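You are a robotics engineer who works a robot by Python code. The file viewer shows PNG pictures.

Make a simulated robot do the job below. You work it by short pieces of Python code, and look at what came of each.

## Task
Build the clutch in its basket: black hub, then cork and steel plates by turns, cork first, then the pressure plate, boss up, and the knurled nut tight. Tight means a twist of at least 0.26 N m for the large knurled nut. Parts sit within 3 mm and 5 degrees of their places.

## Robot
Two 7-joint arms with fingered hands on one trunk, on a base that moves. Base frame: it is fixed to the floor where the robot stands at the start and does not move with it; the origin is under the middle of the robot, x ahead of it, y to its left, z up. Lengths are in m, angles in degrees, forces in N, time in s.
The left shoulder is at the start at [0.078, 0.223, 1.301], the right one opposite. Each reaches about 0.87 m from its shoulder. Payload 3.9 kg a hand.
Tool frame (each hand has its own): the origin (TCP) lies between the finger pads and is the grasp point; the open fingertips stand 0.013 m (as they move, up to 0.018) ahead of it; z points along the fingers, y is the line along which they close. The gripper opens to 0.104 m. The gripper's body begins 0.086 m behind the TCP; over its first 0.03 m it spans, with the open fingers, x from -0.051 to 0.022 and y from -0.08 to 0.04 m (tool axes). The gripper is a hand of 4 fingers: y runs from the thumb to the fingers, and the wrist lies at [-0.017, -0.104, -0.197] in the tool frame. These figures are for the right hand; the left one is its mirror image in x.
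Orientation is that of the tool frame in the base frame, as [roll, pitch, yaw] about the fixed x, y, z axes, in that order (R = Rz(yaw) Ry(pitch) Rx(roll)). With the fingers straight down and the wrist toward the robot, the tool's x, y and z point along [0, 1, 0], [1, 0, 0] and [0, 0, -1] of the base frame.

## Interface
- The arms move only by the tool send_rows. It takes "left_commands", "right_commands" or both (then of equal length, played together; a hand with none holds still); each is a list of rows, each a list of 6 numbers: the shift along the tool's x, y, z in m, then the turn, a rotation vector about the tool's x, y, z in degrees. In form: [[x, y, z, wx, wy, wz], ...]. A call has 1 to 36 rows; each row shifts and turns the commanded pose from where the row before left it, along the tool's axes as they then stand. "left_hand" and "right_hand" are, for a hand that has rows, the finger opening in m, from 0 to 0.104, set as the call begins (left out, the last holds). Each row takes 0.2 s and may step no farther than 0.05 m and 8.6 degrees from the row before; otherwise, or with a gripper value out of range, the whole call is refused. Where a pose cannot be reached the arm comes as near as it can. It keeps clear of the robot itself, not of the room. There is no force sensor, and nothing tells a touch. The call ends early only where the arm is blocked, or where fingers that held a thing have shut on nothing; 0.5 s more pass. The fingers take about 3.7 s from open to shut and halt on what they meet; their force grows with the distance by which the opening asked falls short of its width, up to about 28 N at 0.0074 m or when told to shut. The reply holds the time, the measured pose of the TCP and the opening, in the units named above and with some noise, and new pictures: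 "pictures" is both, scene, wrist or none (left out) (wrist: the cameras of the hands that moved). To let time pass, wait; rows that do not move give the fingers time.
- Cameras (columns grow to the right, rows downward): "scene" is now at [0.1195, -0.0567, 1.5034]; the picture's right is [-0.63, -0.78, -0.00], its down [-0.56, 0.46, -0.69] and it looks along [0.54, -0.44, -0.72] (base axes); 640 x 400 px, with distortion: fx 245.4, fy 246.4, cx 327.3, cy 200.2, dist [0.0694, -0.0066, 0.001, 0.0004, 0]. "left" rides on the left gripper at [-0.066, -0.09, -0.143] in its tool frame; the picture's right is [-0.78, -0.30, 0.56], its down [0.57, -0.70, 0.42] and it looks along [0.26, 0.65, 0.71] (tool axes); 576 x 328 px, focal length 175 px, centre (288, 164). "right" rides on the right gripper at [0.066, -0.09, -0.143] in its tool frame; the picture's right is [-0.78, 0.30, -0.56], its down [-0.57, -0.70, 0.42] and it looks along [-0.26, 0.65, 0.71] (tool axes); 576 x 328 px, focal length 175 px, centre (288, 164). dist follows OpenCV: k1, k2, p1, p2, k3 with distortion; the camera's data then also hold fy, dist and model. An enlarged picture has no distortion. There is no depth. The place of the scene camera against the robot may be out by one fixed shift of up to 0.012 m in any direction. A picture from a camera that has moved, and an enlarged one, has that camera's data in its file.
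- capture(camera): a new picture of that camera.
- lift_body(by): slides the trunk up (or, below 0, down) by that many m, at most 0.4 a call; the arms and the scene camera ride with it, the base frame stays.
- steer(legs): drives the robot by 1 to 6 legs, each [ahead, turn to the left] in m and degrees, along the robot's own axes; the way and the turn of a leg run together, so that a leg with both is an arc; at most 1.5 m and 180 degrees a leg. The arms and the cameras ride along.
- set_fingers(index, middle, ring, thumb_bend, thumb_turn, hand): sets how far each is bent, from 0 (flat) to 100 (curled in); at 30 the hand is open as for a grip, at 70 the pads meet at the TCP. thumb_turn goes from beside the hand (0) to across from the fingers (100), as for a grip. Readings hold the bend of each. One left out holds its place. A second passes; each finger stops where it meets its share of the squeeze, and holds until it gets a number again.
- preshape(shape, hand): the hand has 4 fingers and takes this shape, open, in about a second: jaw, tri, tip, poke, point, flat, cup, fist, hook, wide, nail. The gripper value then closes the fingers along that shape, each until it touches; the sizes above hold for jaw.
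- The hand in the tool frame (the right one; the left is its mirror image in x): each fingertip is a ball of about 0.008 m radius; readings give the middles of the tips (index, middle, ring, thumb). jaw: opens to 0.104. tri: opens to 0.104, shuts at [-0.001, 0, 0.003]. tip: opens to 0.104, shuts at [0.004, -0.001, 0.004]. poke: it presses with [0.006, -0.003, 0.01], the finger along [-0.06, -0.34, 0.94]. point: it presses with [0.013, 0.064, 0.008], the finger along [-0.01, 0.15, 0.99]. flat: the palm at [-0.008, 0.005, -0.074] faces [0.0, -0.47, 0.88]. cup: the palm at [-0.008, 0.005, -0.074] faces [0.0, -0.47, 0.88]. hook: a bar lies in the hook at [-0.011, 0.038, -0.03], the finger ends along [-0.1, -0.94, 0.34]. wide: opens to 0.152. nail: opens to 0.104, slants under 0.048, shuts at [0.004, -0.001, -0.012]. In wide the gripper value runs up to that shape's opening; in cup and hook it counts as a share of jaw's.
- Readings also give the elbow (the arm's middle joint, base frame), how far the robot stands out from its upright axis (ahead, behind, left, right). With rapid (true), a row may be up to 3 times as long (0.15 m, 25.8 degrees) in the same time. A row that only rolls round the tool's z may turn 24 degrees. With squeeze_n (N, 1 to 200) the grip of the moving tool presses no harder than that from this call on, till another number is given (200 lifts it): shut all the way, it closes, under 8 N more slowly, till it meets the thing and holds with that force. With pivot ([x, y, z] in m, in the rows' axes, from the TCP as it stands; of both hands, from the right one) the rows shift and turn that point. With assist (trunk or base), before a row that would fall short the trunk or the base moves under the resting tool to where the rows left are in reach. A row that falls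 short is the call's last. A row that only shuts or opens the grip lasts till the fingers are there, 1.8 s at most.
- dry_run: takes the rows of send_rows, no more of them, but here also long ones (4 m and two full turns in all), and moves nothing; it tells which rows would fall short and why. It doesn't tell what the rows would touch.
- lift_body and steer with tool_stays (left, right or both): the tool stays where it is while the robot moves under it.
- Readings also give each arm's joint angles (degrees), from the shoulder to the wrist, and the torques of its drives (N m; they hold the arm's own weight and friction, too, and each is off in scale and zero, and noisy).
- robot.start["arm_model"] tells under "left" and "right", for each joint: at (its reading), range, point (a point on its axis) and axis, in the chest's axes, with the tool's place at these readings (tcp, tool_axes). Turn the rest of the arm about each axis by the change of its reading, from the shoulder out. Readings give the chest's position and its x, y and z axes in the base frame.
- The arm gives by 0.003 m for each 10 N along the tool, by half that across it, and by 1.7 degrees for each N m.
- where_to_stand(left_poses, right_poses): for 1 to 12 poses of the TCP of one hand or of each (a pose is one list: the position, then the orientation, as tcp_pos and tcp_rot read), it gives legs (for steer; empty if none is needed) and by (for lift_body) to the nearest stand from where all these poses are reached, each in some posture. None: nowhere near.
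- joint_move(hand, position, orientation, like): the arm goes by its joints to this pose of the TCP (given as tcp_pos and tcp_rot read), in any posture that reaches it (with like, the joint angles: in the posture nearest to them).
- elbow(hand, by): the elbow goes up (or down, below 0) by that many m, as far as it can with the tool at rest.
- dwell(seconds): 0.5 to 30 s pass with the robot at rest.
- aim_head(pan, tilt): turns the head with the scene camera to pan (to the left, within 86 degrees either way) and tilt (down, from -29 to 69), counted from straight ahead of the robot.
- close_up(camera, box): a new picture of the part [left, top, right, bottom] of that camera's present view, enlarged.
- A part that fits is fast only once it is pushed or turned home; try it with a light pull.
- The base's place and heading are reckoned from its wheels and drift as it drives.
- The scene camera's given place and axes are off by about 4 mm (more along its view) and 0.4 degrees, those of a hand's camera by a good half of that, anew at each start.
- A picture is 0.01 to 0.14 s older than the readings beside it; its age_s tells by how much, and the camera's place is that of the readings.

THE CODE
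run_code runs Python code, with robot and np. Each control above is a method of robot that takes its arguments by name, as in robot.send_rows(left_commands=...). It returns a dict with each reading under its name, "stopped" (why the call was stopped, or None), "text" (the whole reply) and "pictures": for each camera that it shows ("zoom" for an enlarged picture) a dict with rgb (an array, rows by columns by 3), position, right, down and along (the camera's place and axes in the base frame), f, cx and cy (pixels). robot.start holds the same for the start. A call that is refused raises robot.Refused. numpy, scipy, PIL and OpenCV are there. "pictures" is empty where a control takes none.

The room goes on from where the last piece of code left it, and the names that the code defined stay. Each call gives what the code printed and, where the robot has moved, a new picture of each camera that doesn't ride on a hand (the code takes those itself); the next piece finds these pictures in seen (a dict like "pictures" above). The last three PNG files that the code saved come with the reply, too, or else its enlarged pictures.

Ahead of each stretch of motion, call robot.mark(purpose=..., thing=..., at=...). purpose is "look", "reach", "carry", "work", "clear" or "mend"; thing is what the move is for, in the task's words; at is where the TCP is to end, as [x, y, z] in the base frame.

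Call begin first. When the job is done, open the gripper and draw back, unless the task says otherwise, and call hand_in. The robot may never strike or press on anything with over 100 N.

Request:
begin()

```text
The code runs in /workdir/runs/start0.
t: 0.0
left_tcp_pos: [0.4383, -0.0055, 1.0868]
left_tcp_rot: [179.9, -0.2, 90.0]
left_finger_gap: 0.1036
left_shape: jaw
left_bend: [30.0, 30.0, 30.0, 30.0, 98.0]
left_fingertips: [[-0.0116, 0.0592, 0.0029], [0.0113, 0.0611, 0.0039], [0.035, 0.0602, 0.0002], [-0.0006, -0.0607, 0.0007]]
left_joint angles: [22.7, 5.4, -48.0, 127.4, -10.7, -115.1, 49.5]
left_joint torques: [11.05, -5.81, 2.69, 6.04, -0.86, 0.8, -0.03]
left_elbow: [0.2049, 0.2196, 1.0414]
right_tcp_pos: [0.4055, -0.4508, 1.1566]
right_tcp_rot: [180.0, 0.0, 90.0]
right_finger_gap: 0.1038
right_shape: jaw
right_bend: [30.0, 30.0, 30.0, 30.0, 98.0]
right_fingertips: [[0.0115, 0.0597, 0.0035], [-0.0114, 0.0601, 0.0039], [-0.0352, 0.0585, -0.0002], [0.0008, -0.06, 0.0011]]
right_joint angles: [-36.4, 66.2, 47.6, 135.7, 74.3, -74.5, 19.0]
right_joint torques: [3.21, 5.93, 6.4, 0.16, -1.07, 0.8, 0.06]
right_elbow: [-0.033, -0.4874, 1.2277]
trunk travel left (down, up): [-0.752, 0.188]
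robot x, y, heading: [0.0009, 0.0025, -0.2]
stands out: [0.515, 0.243, 0.298, 0.556]
chest position: [-0.0011, -0.001, 1.2989]
chest axes: [[1.0, 0.0, -0.0001], [0.0, 1.0, 0.0002], [0.0001, -0.0002, 1.0]]
head pan, tilt: [-39.1, 46.2]
at 0 s; pictures: scene
```

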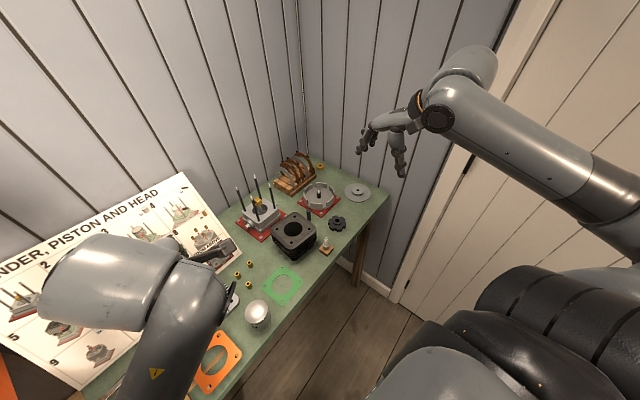

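```python
print(robot.start.keys())
print(robot.start['arm_model'])
p=robot.start['pictures']['scene']
print({k:v for k,v in p.items() if k!='rgb'})
z=robot.close_up(camera='scene',box=[260,135,400,245])
print(z['text'])
print({k:(v if k!='rgb' else v.shape) for k,v in z['pictures']['zoom'].items()})
```

```text
dict_keys(['stopped', 'text', 't', 'left_tcp_pos', 'left_tcp_rot', 'left_finger_gap', 'left_shape', 'left_bend', 'left_fingertips', 'left_joint angles', 'left_joint torques', 'left_elbow', 'right_tcp_pos', 'right_tcp_rot', 'right_finger_gap', 'right_shape', 'right_bend', 'right_fingertips', 'right_joint angles', 'right_joint torques', 'right_elbow', 'trunk travel left (down, up)', 'robot x, y, heading', 'stands out', 'chest position', 'chest axes', 'head pan, tilt', 'pictures', 'arm_model'])
{'left': {'at': [22.68, 5.39, -48.02, 127.39, -10.68, -115.1, 49.53], 'range': [[-66.0, 170.0], [-23.0, 147.0], [-147.0, 147.0], [2.0, 144.0], [-164.0, 164.0], [-115.0, 115.0], [-172.0, 172.0]], 'point': [[0.0699, 0.1538, 0.0001], [0.0778, 0.2228, 0.0016], [0.1105, 0.229, -0.0785], [0.2036, 0.2192, -0.2605], [0.246, 0.1311, -0.2039], [0.3331, 0.0113, -0.0153], [0.3662, 0.0113, -0.0592]], 'axis': [[0.0, -0.9554, -0.2954], [0.9226, -0.1139, 0.3684], [-0.3775, -0.0714, 0.9232], [-0.7386, -0.5781, -0.3467], [-0.2145, 0.6892, -0.6921], [-0.6074, -0.649, -0.458], [-0.6016, -0.0007, 0.7988]], 'slides': [False, False, False, False, False, False, False], 'tcp': [0.4375, -0.0054, -0.2119], 'tool_axes': [[-0.0003, 1.0, 0.0006], [1.0, 0.0003, -0.0003], [-0.0003, 0.0006, -1.0]]}, 'right': {'at': [-36.36, 66.21, 47.62, 135.68, 74.3, -74.48, 19.04], 'range': [[-66.0, 170.0], [-23.0, 147.0], [-147.0, 147.0], [2.0, 144.0], [-164.0, 164.0], [-115.0, 115.0], [-172.0, 172.0]], 'point': [[0.0699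, -0.1533, 0.0001], [0.0577, -0.2217, 0.0039], [0.024, -0.2978, -0.0205], [-0.0287, -0.4887, -0.0717], [0.0787, -0.4822, -0.0371], [0.3006, -0.4675, 0.0526], [0.3337, -0.4675, 0.0086]], 'axis': [[0.0, -0.9553, 0.2957], [-0.8053, 0.1753, 0.5663], [-0.3888, -0.8773, -0.2813], [-0.2933, -0.1716, 0.9405], [0.8884, 0.3145, 0.3345], [0.2606, -0.9452, 0.1966], [0.6019, -0.0001, -0.7986]], 'slides': [False, False, False, False, False, False, False], 'tcp': [0.4051, -0.4507, -0.144], 'tool_axes': [[-0.0001, 1.0, -0.0002], [1.0, 0.0001, 0.0], [0.0, -0.0002, -1.0]]}}
{'position': array([ 0.1195, -0.0567,  1.5034]), 'right': array([-6.311e-01, -7.757e-01, -1.000e-04]), 'down': array([-0.5604,  0.456 , -0.6914]), 'along': array([ 0.5363, -0.4363, -0.7225]), 'f': 245.4, 'cx': 327.3, 'cy': 200.2, 'fy': 246.4, 'dist': array([ 0.0694, -0.0066,  0.001 ,  0.0004,  0.    ]), 'model': 'radial', 'age_s': 0.12}
3.63 times; it has an f, cx and cy of its own
{'position': array([ 0.1195, -0.0567,  1.5034]), 'right': array([-6.311e-01, -7.757e-01, -1.000e-04]), 'down': array([-0.5604,  0.456 , -0.6914]), 'along': array([ 0.5363, -0.4363, -0.7225]), 'f': 891.7, 'cx': 310.3, 'cy': 235.0, 'age_s': 0.12, 'rgb': (397, 640, 3)}
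at 0 s; pictures: 002_zoom.png
```

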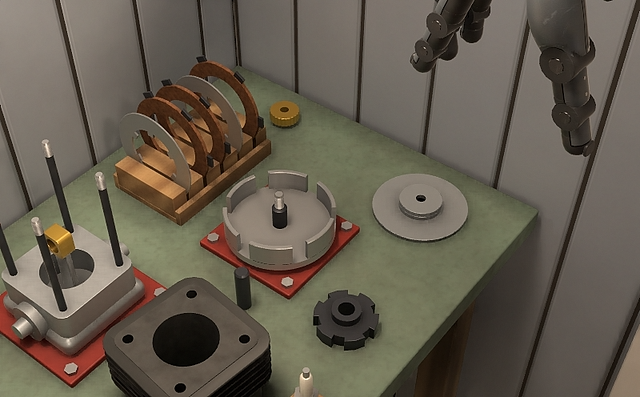

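```python
from PIL import Image
import cv2
Z={}
def zoom(name,box,cam='scene',save=True):
    z=robot.close_up(camera=cam,box=box)['pictures']['zoom']
    Z[name]=z
    if save: Image.fromarray(z['rgb']).resize((z['rgb'].shape[1]*2,z['rgb'].shape[0]*2),Image.LANCZOS).save(name+'.png')
    print(name,z['rgb'].shape,z['f'],z['cx'],z['cy'])
    return z
zoom('rack0',[270,143,340,200])
zoom('basket0',[293,175,347,222])
zoom('hub0',[320,178,380,238])
```

```text
rack0 (397, 640, 3) 1722.1 475.7 398.3
basket0 (397, 640, 3) 2079.6 381.5 212.8
hub0 (397, 640, 3) 1632.2 169.6 146.9
at 0 s; pictures: rack0.png, basket0.png, hub0.png
```

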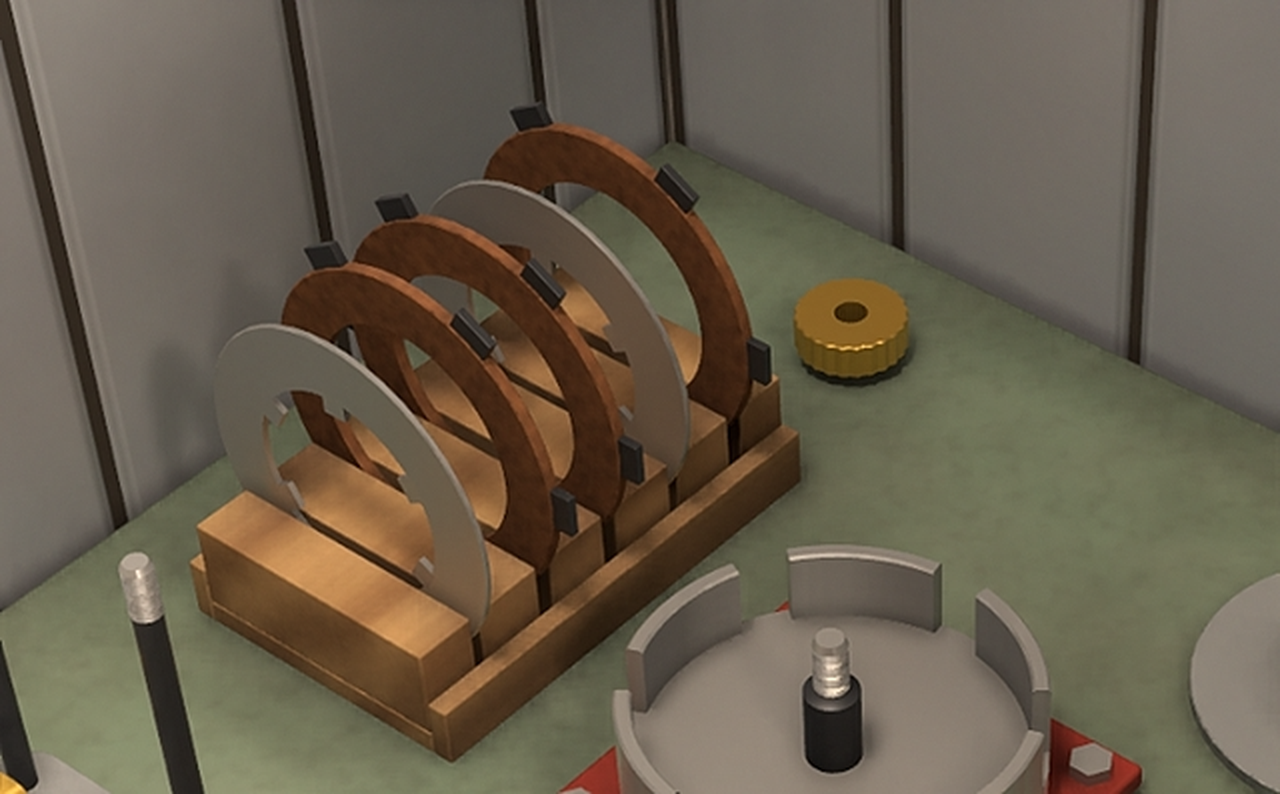

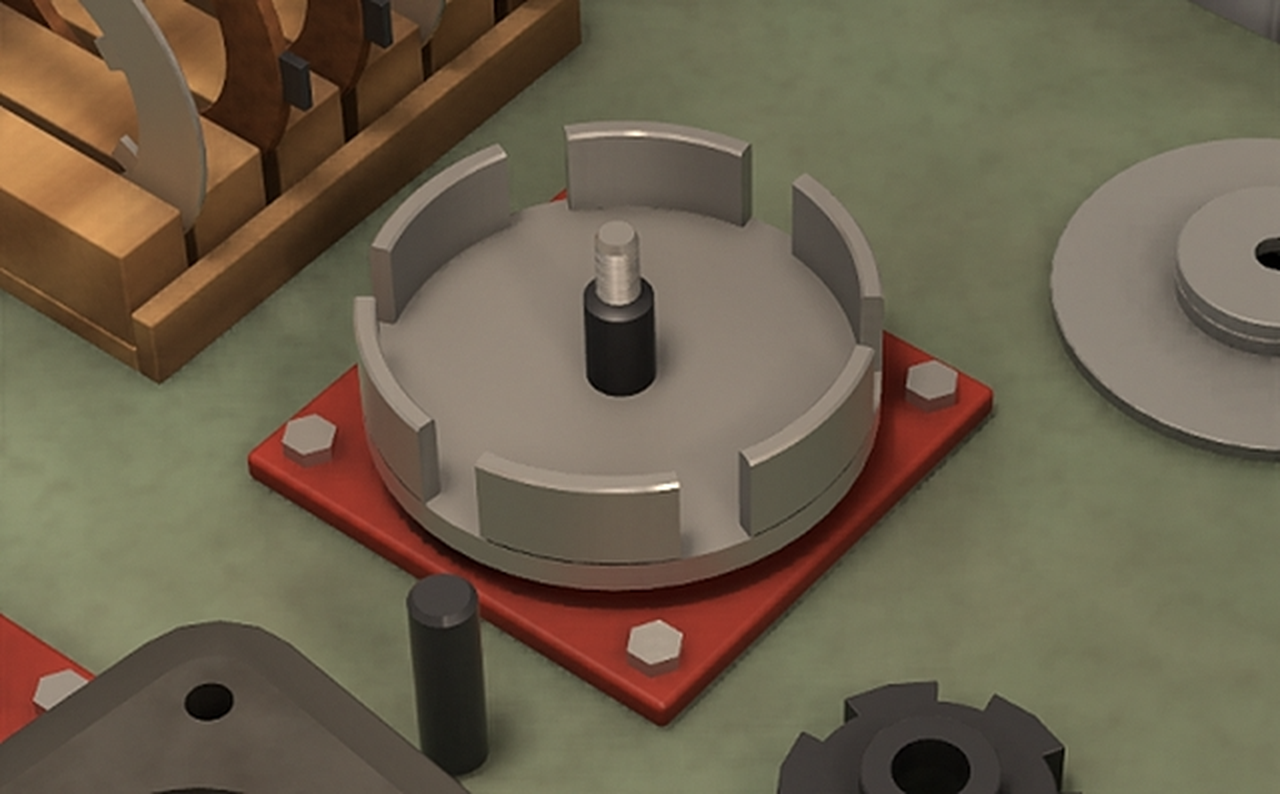

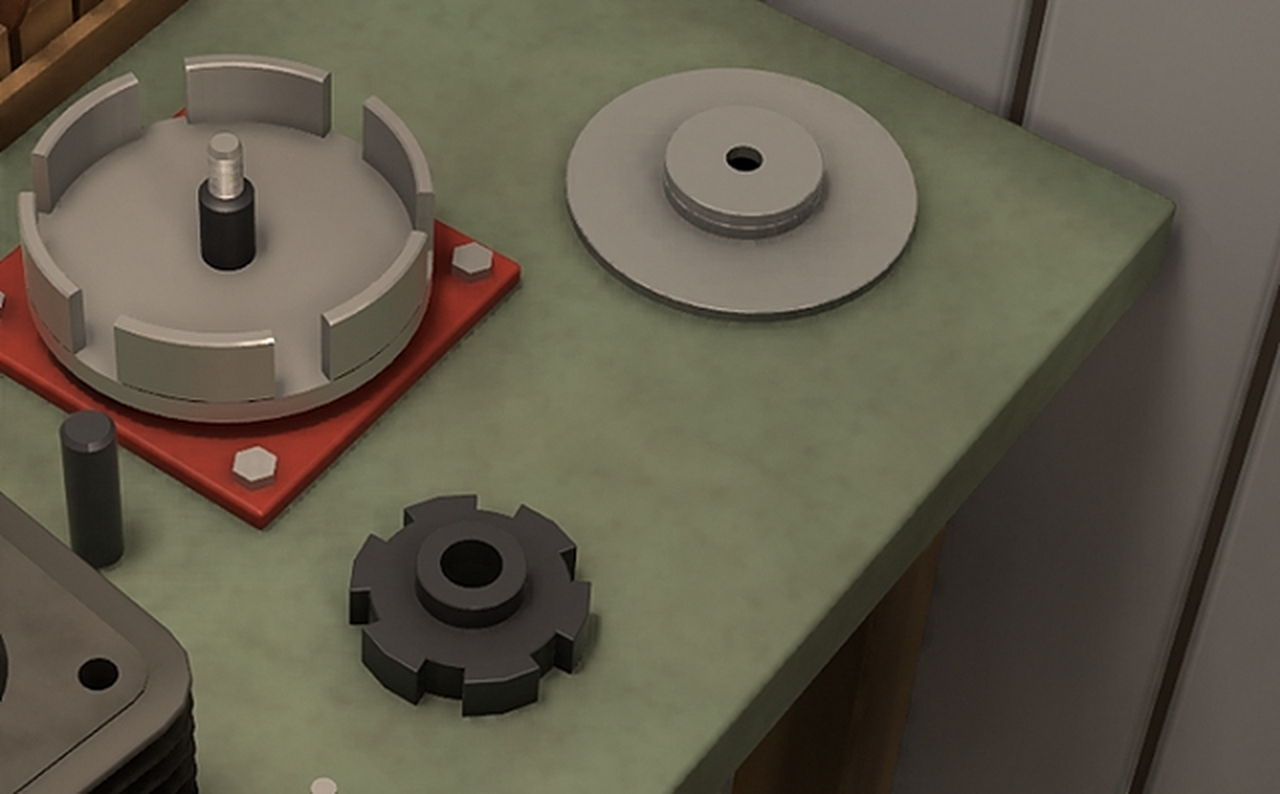

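```python
def cap(name,cam,save=True,s=2):
    r=robot.capture(camera=cam)
    p=r['pictures'][cam]
    Z[name]=p
    if save: Image.fromarray(p['rgb']).resize((p['rgb'].shape[1]*s,p['rgb'].shape[0]*s),Image.LANCZOS).save(name+'.png')
    print(name,{k:v for k,v in p.items() if k!='rgb'})
    return p
cap('r0','right');cap('l0','left');cap('s0','scene')
```

```text
r0 {'position': array([ 0.3148, -0.3847,  1.2998]), 'right': array([ 0.2966, -0.7755,  0.5574]), 'down': array([-0.7006, -0.5732, -0.4248]), 'along': array([ 0.6489, -0.2645, -0.7133]), 'f': 174.9, 'cx': 288.0, 'cy': 164.0, 'age_s': 0.087}
l0 {'position': array([ 0.3476, -0.0722,  1.2314]), 'right': array([-0.2963, -0.7756, -0.5574]), 'down': array([-0.701 ,  0.5729, -0.4246]), 'along': array([ 0.6487,  0.2649, -0.7135]), 'f': 174.9, 'cx': 288.0, 'cy': 164.0, 'age_s': 0.101}
s0 {'position': array([ 0.1195, -0.0567,  1.5034]), 'right': array([-6.311e-01, -7.757e-01, -1.000e-04]), 'down': array([-0.5604,  0.456 , -0.6914]), 'along': array([ 0.5363, -0.4363, -0.7225]), 'f': 245.4, 'cx': 327.3, 'cy': 200.2, 'fy': 246.4, 'dist': array([ 0.0694, -0.0066,  0.001 ,  0.0004,  0.    ]), 'model': 'radial', 'age_s': 0.12}
at 0 s; pictures: r0.png, l0.png, s0.png
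```

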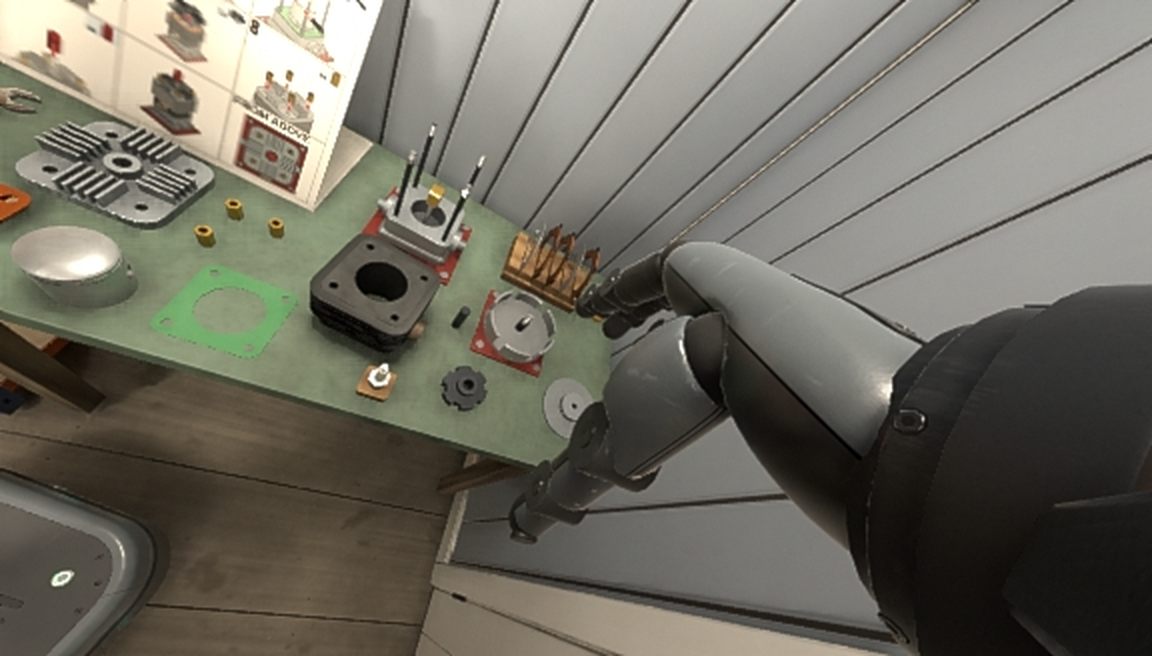

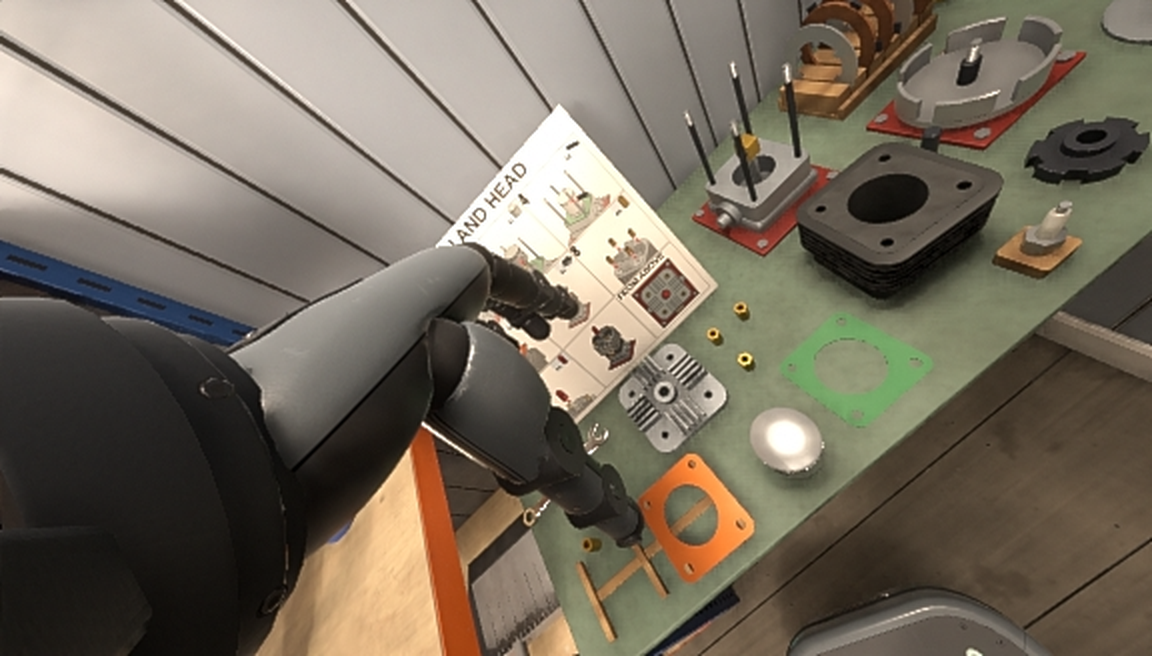

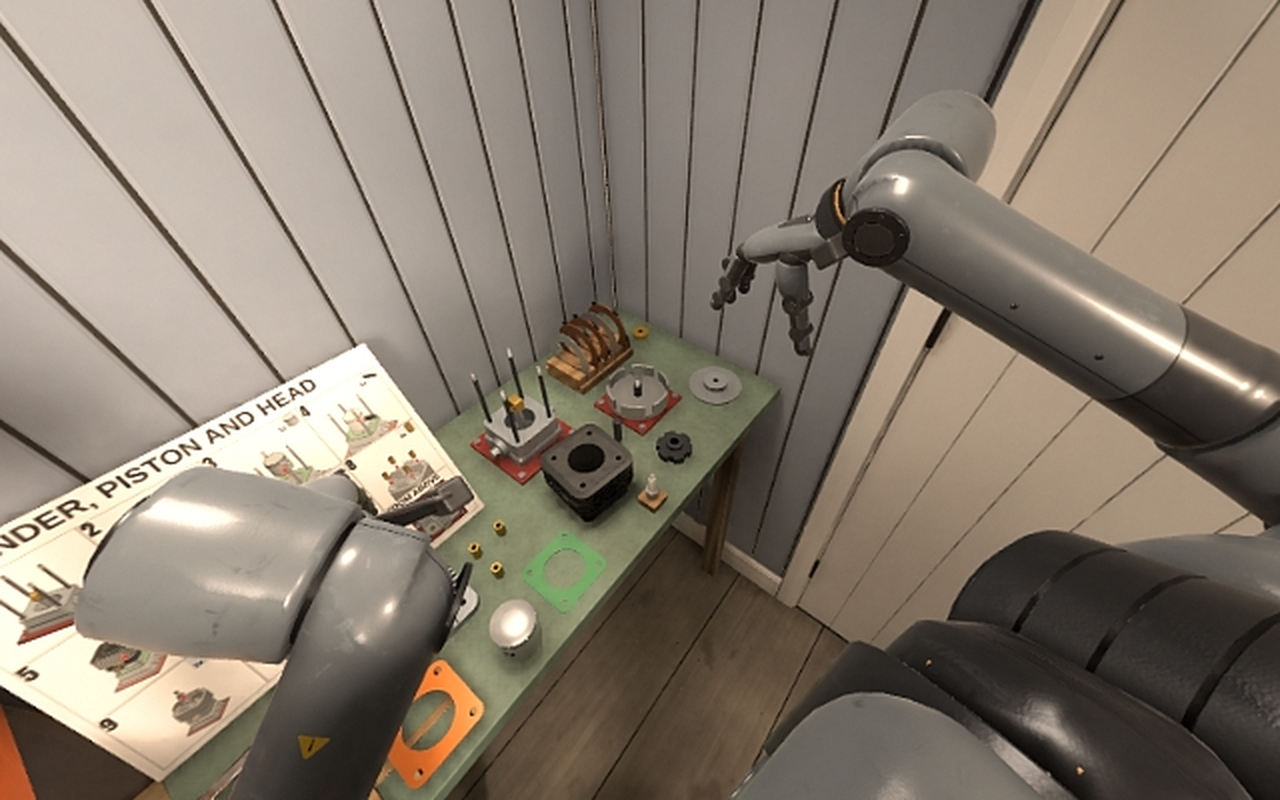

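```python
zoom('r_basket0',[225,135,290,195],'right')
zoom('r_rack0',[245,103,310,160],'right')
zoom('l_basket0',[425,0,575,100],'left')
```

```text
r_basket0 (328, 576, 3) 956.3 454.7 158.5
r_rack0 (328, 576, 3) 1006.7 348.4 351.0
l_basket0 (328, 576, 3) 573.8 -368.6 537.9
at 0 s; pictures: r_basket0.png, r_rack0.png, l_basket0.png
```

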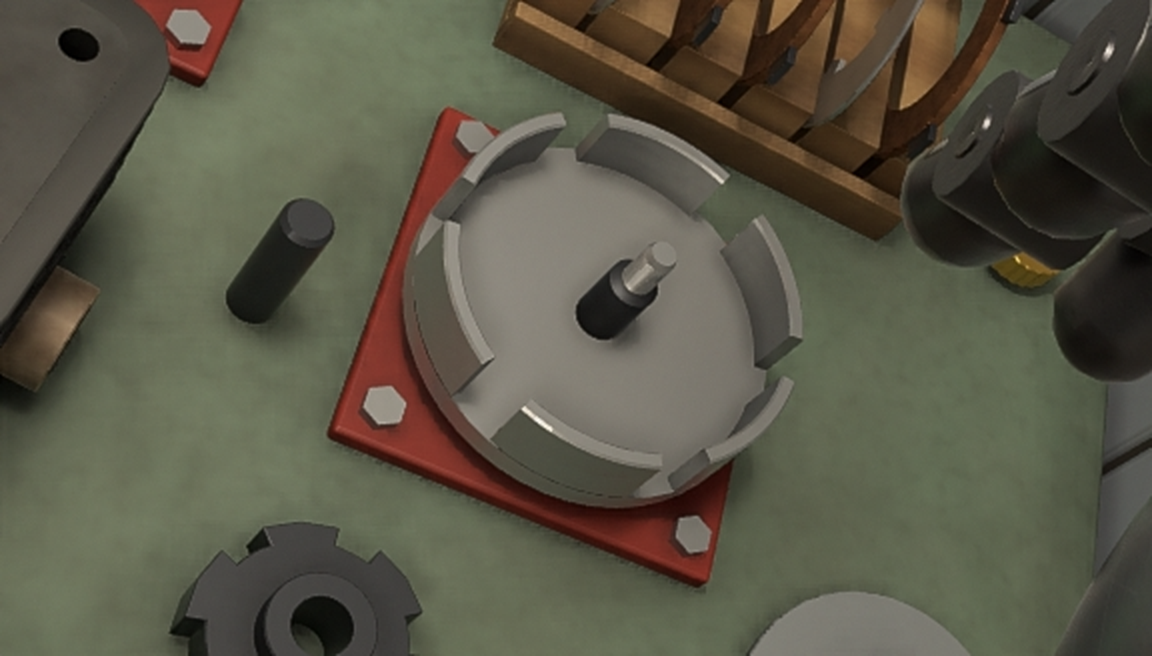

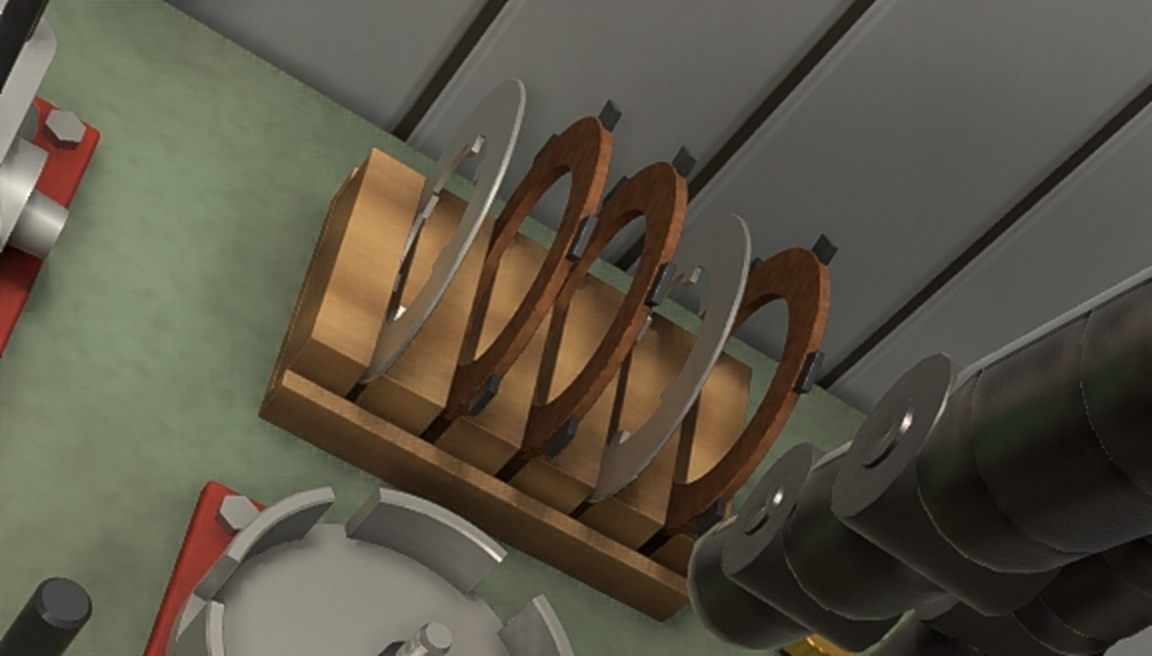

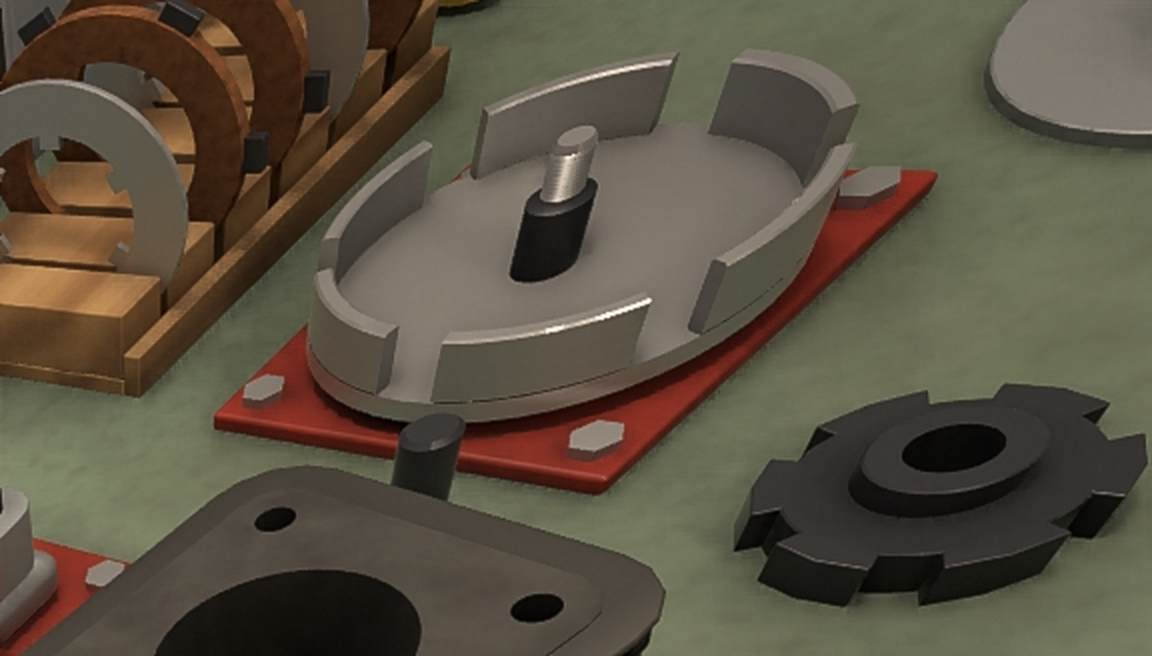

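```python
np.set_printoptions(precision=4,suppress=True,linewidth=160)
from scipy.spatial.transform import Rotation as Rot
from scipy.optimize import least_squares
def ray(p,U,V,s=2):
    if isinstance(p,str): p=Z[p]
    x=(U/s-p['cx'])/p['f']; y=(V/s-p['cy'])/p.get('fy',p['f'])
    if 'dist' in p:
        x,y=cv2.undistortPoints(np.array([[[x,y]]],float),np.eye(3),np.array(p['dist'])).ravel()
    d=np.array(p['right'])*x+np.array(p['down'])*y+np.array(p['along'])
    return np.array(p['position']),d/np.linalg.norm(d)
def proj(p,X,s=2):
    if isinstance(p,str): p=Z[p]
    X=np.atleast_2d(X)-p['position']
    zc=X@p['along']; x=X@p['right']/zc; y=X@p['down']/zc
    if 'dist' in p:
        k1,k2,p1,p2,k3=p['dist']; r2=x*x+y*y; g=1+k1*r2+k2*r2**2+k3*r2**3
        x,y=x*g+2*p1*x*y+p2*(r2+2*x*x), y*g+p1*(r2+2*y*y)+2*p2*x*y
    return np.c_[x*p['f']+p['cx'],y*p.get('fy',p['f'])+p['cy']]*s
def tri(*obs):
    A=np.zeros((3,3));b=np.zeros(3);R=[]
    for o in obs:
        c,d=ray(*o);M=np.eye(3)-np.outer(d,d);A+=M;b+=M@c;R.append((c,M))
    X=np.linalg.solve(A,b)
    return X,np.array([np.linalg.norm(M@(X-c)) for c,M in R])
def onz(p,U,V,z,s=2):
    c,d=ray(p,U,V,s);return c+d*(z-c[2])/d[2]
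pts={'stud':[(617,235),(659,255),(577,137)],'boltF':[(655,641),(384,404),(596,437)],'boltR':[(931,380),(692,534),(870,182)],'boltL':[(309,434),(474,135),(263,388)],'pin':[(442,595),(307,220),(434,430)],
'rackcorner':[(158,382),(493,45),(138,396)],'redF':[(664,726),(328,436),(603,494)],'w1':[(679,483),(492,358),(651,298)],'w2':[(751,146),(801,337),(857,106)]}
for k,v in pts.items():
    o=[('basket0',)+v[0],('r_basket0',)+v[1],('l_basket0',)+v[2]]
    print(k,*tri(*o),*tri(*o[:2]),*tri(*o[1:]))
print('hub',*tri(('hub0',471,563),('r_basket0',322,626),('l_basket0',954,447)))
```

```text
stud [ 0.6651 -0.4623  0.8667] [0.0085 0.0045 0.0043] [ 0.6846 -0.47    0.8416] [0.0042 0.0042] [ 0.6656 -0.4649  0.8705] [0.0006 0.0006]
boltF [ 0.6072 -0.4254  0.8079] [0.0088 0.0048 0.0049] [ 0.623  -0.4306  0.7819] [0.0043 0.0043] [ 0.607  -0.4272  0.814 ] [0.0013 0.0013]
boltR [ 0.6276 -0.5242  0.8107] [0.0087 0.005  0.0043] [ 0.65   -0.538   0.7764] [0.004 0.004] [ 0.628  -0.5263  0.8152] [0.0013 0.0013]
boltL [ 0.7066 -0.4024  0.8096] [0.0095 0.005  0.0052] [ 0.7259 -0.4063  0.7845] [0.005 0.005] [ 0.706  -0.405   0.8153] [0.0011 0.0011]
pin [ 0.6178 -0.3779  0.8478] [0.0088 0.0047 0.005 ] [ 0.6325 -0.3804  0.8258] [0.0044 0.0044] [ 0.6174 -0.3802  0.8535] [0.0012 0.0012]
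rackcorner [ 0.7538 -0.3909  0.7974] [0.01   0.0047 0.0057] [ 0.7754 -0.3943  0.771 ] [0.005 0.005] [ 0.7527 -0.3938  0.8033] [0.0005 0.0005]
redF [ 0.5949 -0.4181  0.7962] [0.0093 0.005  0.0053] [ 0.6107 -0.423   0.7686] [0.0045 0.0045] [ 0.5945 -0.4199  0.8031] [0.0015 0.0015]
w1 [ 0.6157 -0.4397  0.8439] [0.0096 0.006  0.0047] [ 0.6343 -0.4466  0.8163] [0.0055 0.0055] [ 0.616  -0.442   0.8494] [0.0021 0.0021]
w2 [ 0.6468 -0.5012  0.8713] [0.0148 0.0214 0.0281] [ 0.7092 -0.5293  0.8188] [0.0051 0.0051] [ 0.643  -0.5081  0.8692] [0.0238 0.0238]
hub [ 0.5343 -0.4425  0.8194] [0.0087 0.0046 0.005 ]
at 0 s; pictures: none, as the robot has not moved
```

```python
zoom('hand0',[345,95,435,185])
zoom('r_hub0',[205,170,305,225],'right')
zoom('s_mid0',[225,200,345,340])
```

```text
hand0 (397, 640, 3) 1099.1 42.8 463.9
r_hub0 (328, 576, 3) 1007.7 478.1 -29.0
s_mid0 (397, 640, 3) 714.2 441.4 0.5
at 0 s; pictures: hand0.png, r_hub0.png, s_mid0.png
```

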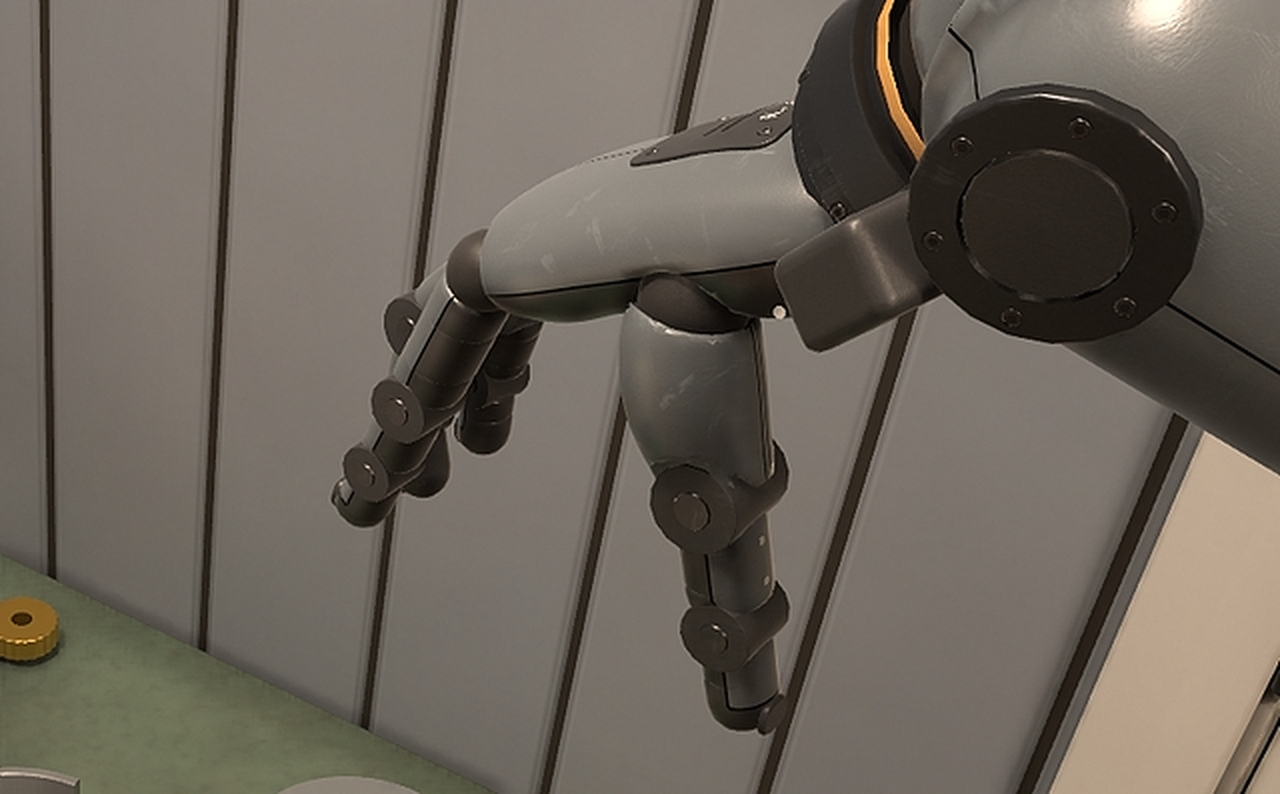

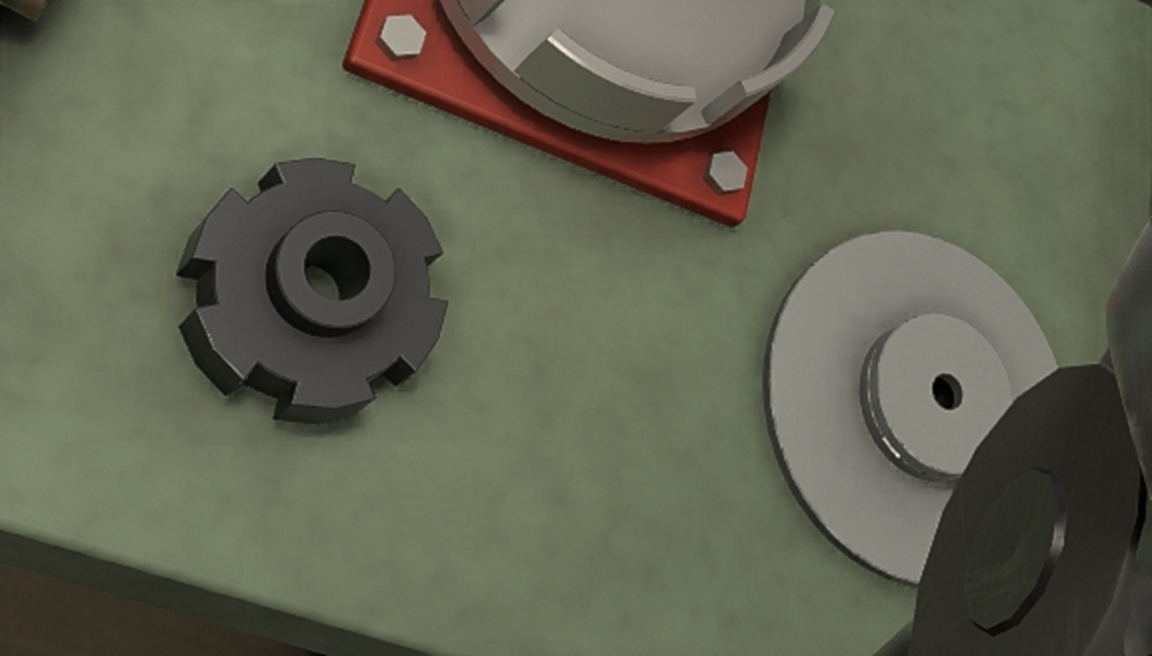

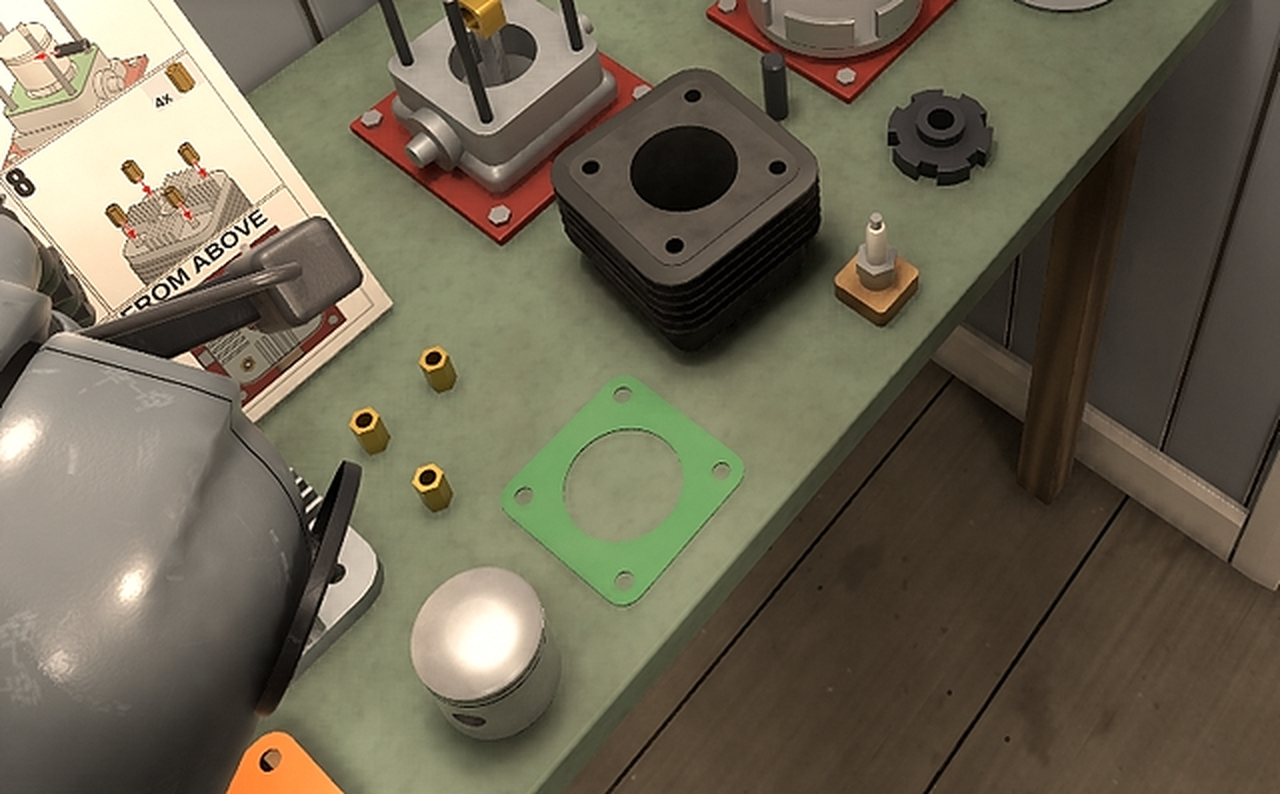

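```python
zoom('r_mid0',[70,90,220,200],'right')
zoom('l_mid0',[345,60,545,220],'left')
zoom('l_rack0',[380,0,480,65],'left')
```

```text
r_mid0 (328, 576, 3) 521.6 714.4 220.7
l_mid0 (328, 576, 3) 358.6 -14.4 213.2
l_rack0 (328, 576, 3) 882.8 -428.6 827.6
at 0 s; pictures: r_mid0.png, l_mid0.png, l_rack0.png
```

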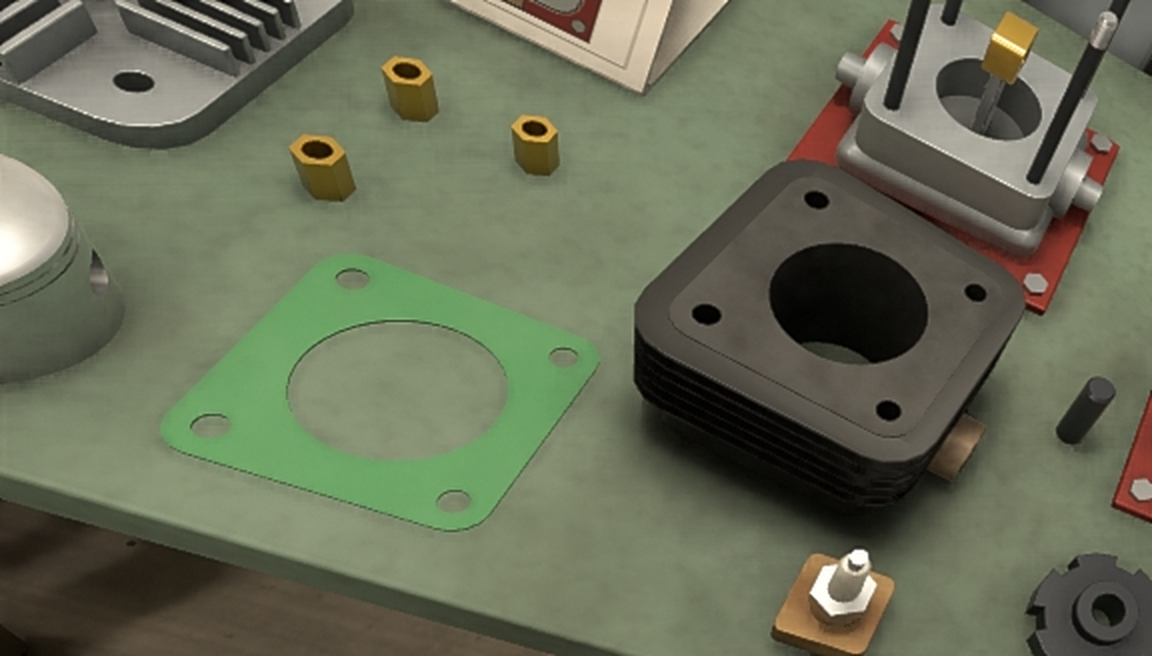

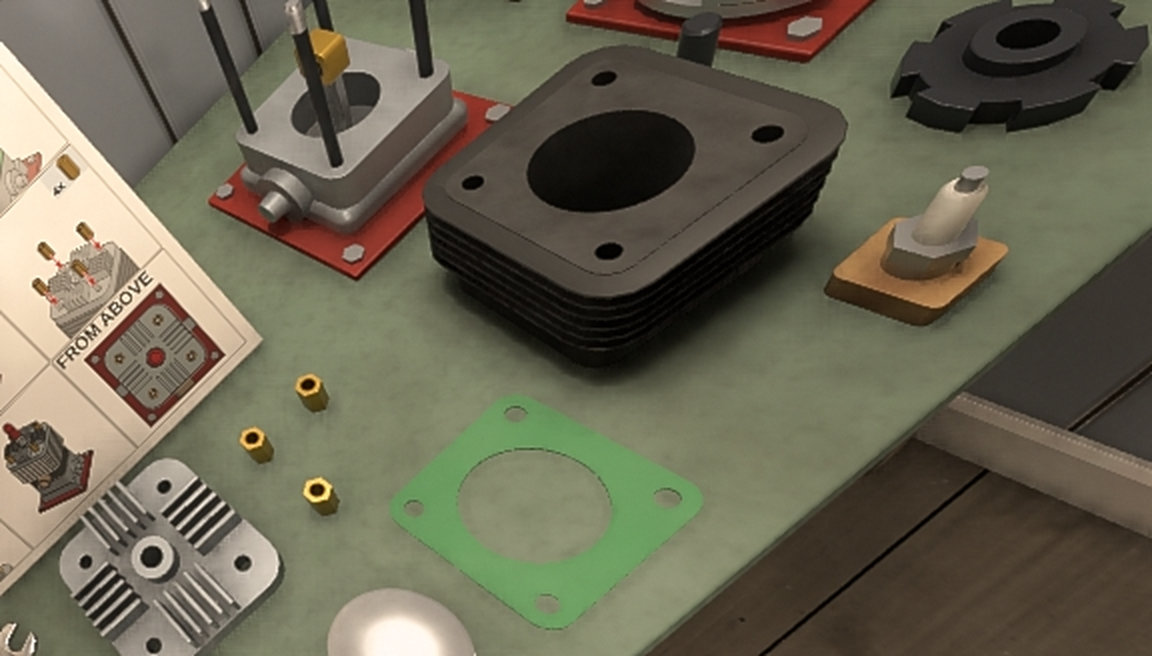

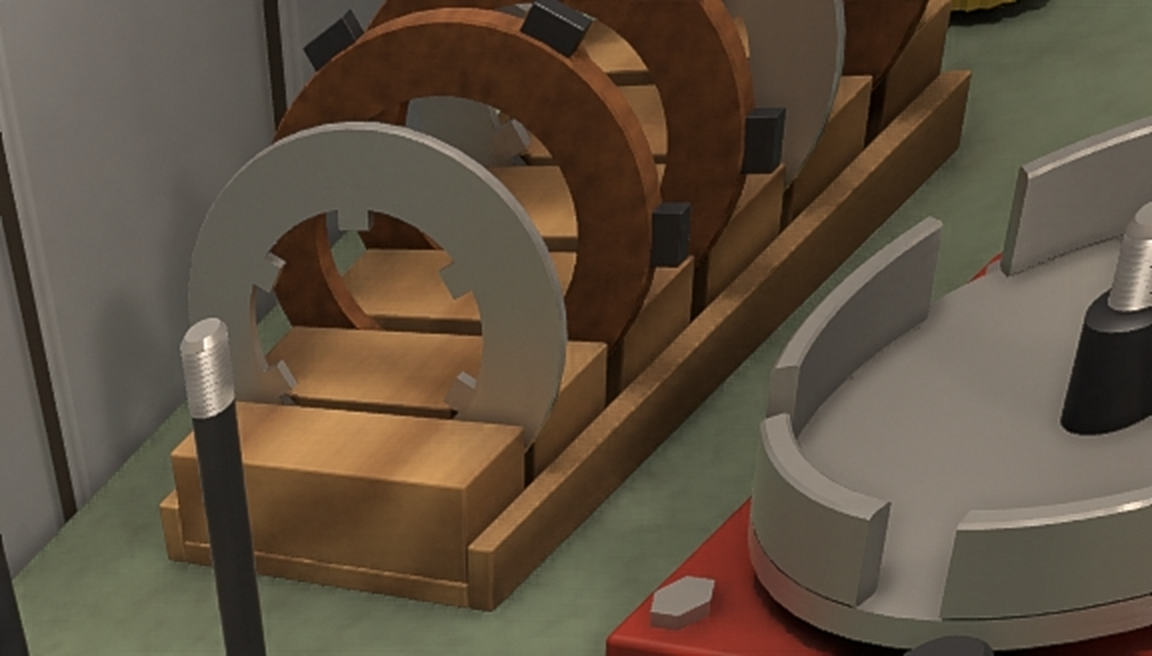

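```python
obs={}
for k,v in pts.items():
    if k in('w2','w1'): continue
    obs[k]=[('basket0',)+v[0],('r_basket0',)+v[1],('l_basket0',)+v[2]]
obs['hub']=[('hub0',471,563),('r_basket0',322,626),('l_basket0',954,447),('r_hub0',337,268)]
obs['pp']=[('hub0',744.5,158),('r_hub0',947,391)]
mid={'c1':[(693,95.5),(975.5,292.5),(603.5,78)],'c2':[(777,167.5),(888,410),(767.5,133)],'c3':[(674.5,245.5),(706,314),(608.5,251)],'c4':[(591,167),(816.5,199.5),(472,182)],
'g1':[(623,394.5),(563.5,357),(515.5,414)],'g2':[(721,470),(453.5,501),(667,497.5)],'g3':[(624,581),(210,425.5),(547,603.5)],'g4':[(523,495.5),(352.5,279),(414,508.5)],
'n1':[(433.5,357),(534.5,128),(308,385)],'n2':[(364.5,418.5),(406.5,70),(252,438)],'n3':[(428.5,476.5),(317,149),(317.5,490)],'plug':[(876,217),(858,558),(974,173)]}
for k,v in mid.items(): obs[k]=[('s_mid0',)+v[0],('r_mid0',)+v[1],('l_mid0',)+v[2]]
def camof(n): return 1 if n.startswith('r_') or n=='r0' else 2 if n.startswith('l_') or n=='l0' else 0
def corr(p,c):
    # c: shift (cam axes), rotvec (cam axes)
    M=np.c_[p['right'],p['down'],p['along']]
    q=dict(p); q['position']=p['position']+M@c[:3]
    M2=M@Rot.from_rotvec(c[3:6]).as_matrix()
    q['right'],q['down'],q['along']=M2.T
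    return q
keys=list(obs)
X0=np.array([tri(*obs[k])[0] for k in keys])
st=robot.start
RT=Rot.from_euler('xyz',st['right_tcp_rot'],degrees=True).as_matrix()
tips=np.array(st['right_fingertips'])@RT.T+st['right_tcp_pos']
tipobs=[(0,'hand0',363,497),(2,'hand0',483,426),(3,'hand0',742,695)]
def res(v):
    C=v[:18].reshape(3,6);X=v[18:].reshape(-1,3);r=[]
    for k,x in zip(keys,X):
        for n,U,V in obs[k]:
            r+=list((proj(corr(Z[n],C[camof(n)]),x)[0]-[U,V])/1.2)
    for i,n,U,V in tipobs: r+=list((proj(corr(Z[n],C[camof(n)]),tips[i])[0]-[U,V])/6)
    r+=list(C[0,:3]/0.007)+list(C[0,3:]/np.radians(.3))
    for i in(1,2): r+=list(C[i,:3]/0.0015)+list(C[i,3:]/np.radians(.17))
    g=[X[keys.index(k)][2] for k in('g1','g2','g3','g4')]
    r+=list((g-np.mean(g))/0.0003)
    r+=[(X[keys.index('rackcorner')][2]-np.mean(g)+0.0005)/0.001,(X[keys.index('redF')][2]-np.mean(g)+0.0005)/0.001]
    return np.array(r)
s=least_squares(res,np.r_[np.zeros(18),X0.ravel()],x_scale=0.001,loss='soft_l1')
C0=s.x[:18].reshape(3,6);print(C0[:,:3]*1000,np.degrees(C0[:,3:]),np.sqrt(np.mean(s.fun**2)))
for k,x in zip(keys,s.x[18:].reshape(-1,3)): print(k,x)
print(corr(Z['s0'],C0[0])['position']-Z['s0']['position'])
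for i,n,U,V in tipobs: print(proj(corr(Z[n],C0[0]),tips[i]),U,V)
RAW=dict(Z)
for n in list(Z): Z[n]=corr(RAW[n],C0[camof(n)])
```

```text
[[-0.5124 -7.5006  7.8292]
 [-0.2113  1.1759 -0.8093]
 [ 0.2291  0.3102  0.4734]] [[ 0.2189  0.2556  0.3662]
 [-0.106  -0.0189  0.0106]
 [-0.1506 -0.1723 -0.0209]] 0.4285260524675974
stud [ 0.6693 -0.4669  0.8647]
boltF [ 0.6094 -0.4285  0.8082]
boltR [ 0.6313 -0.529   0.8085]
boltL [ 0.7096 -0.4061  0.809 ]
pin [ 0.6198 -0.3808  0.8487]
rackcorner [ 0.757  -0.3946  0.7965]
redF [ 0.5968 -0.421   0.7969]
hub [ 0.536  -0.4451  0.8204]
pp [ 0.6075 -0.6189  0.8125]
c1 [ 0.602  -0.3135  0.8819]
c2 [ 0.5304 -0.32    0.8821]
c3 [ 0.5237 -0.2487  0.8818]
c4 [ 0.5953 -0.242   0.8819]
g1 [ 0.515  -0.1984  0.7972]
g2 [ 0.4453 -0.2145  0.7972]
g3 [ 0.4288 -0.1446  0.7971]
g4 [ 0.4988 -0.1284  0.7971]
n1 [ 0.5853 -0.1276  0.8204]
n2 [ 0.5754 -0.0834  0.8209]
n3 [ 0.5261 -0.0942  0.8205]
plug [ 0.4784 -0.3465  0.8677]
[ 0.0087 -0.0064 -0.0005]
[[363.8333 499.0653]] 363 497
[[487.2415 427.7514]] 483 426
[[741.2073 694.8391]] 742 695
at 0 s; pictures: none, as the robot has not moved
```

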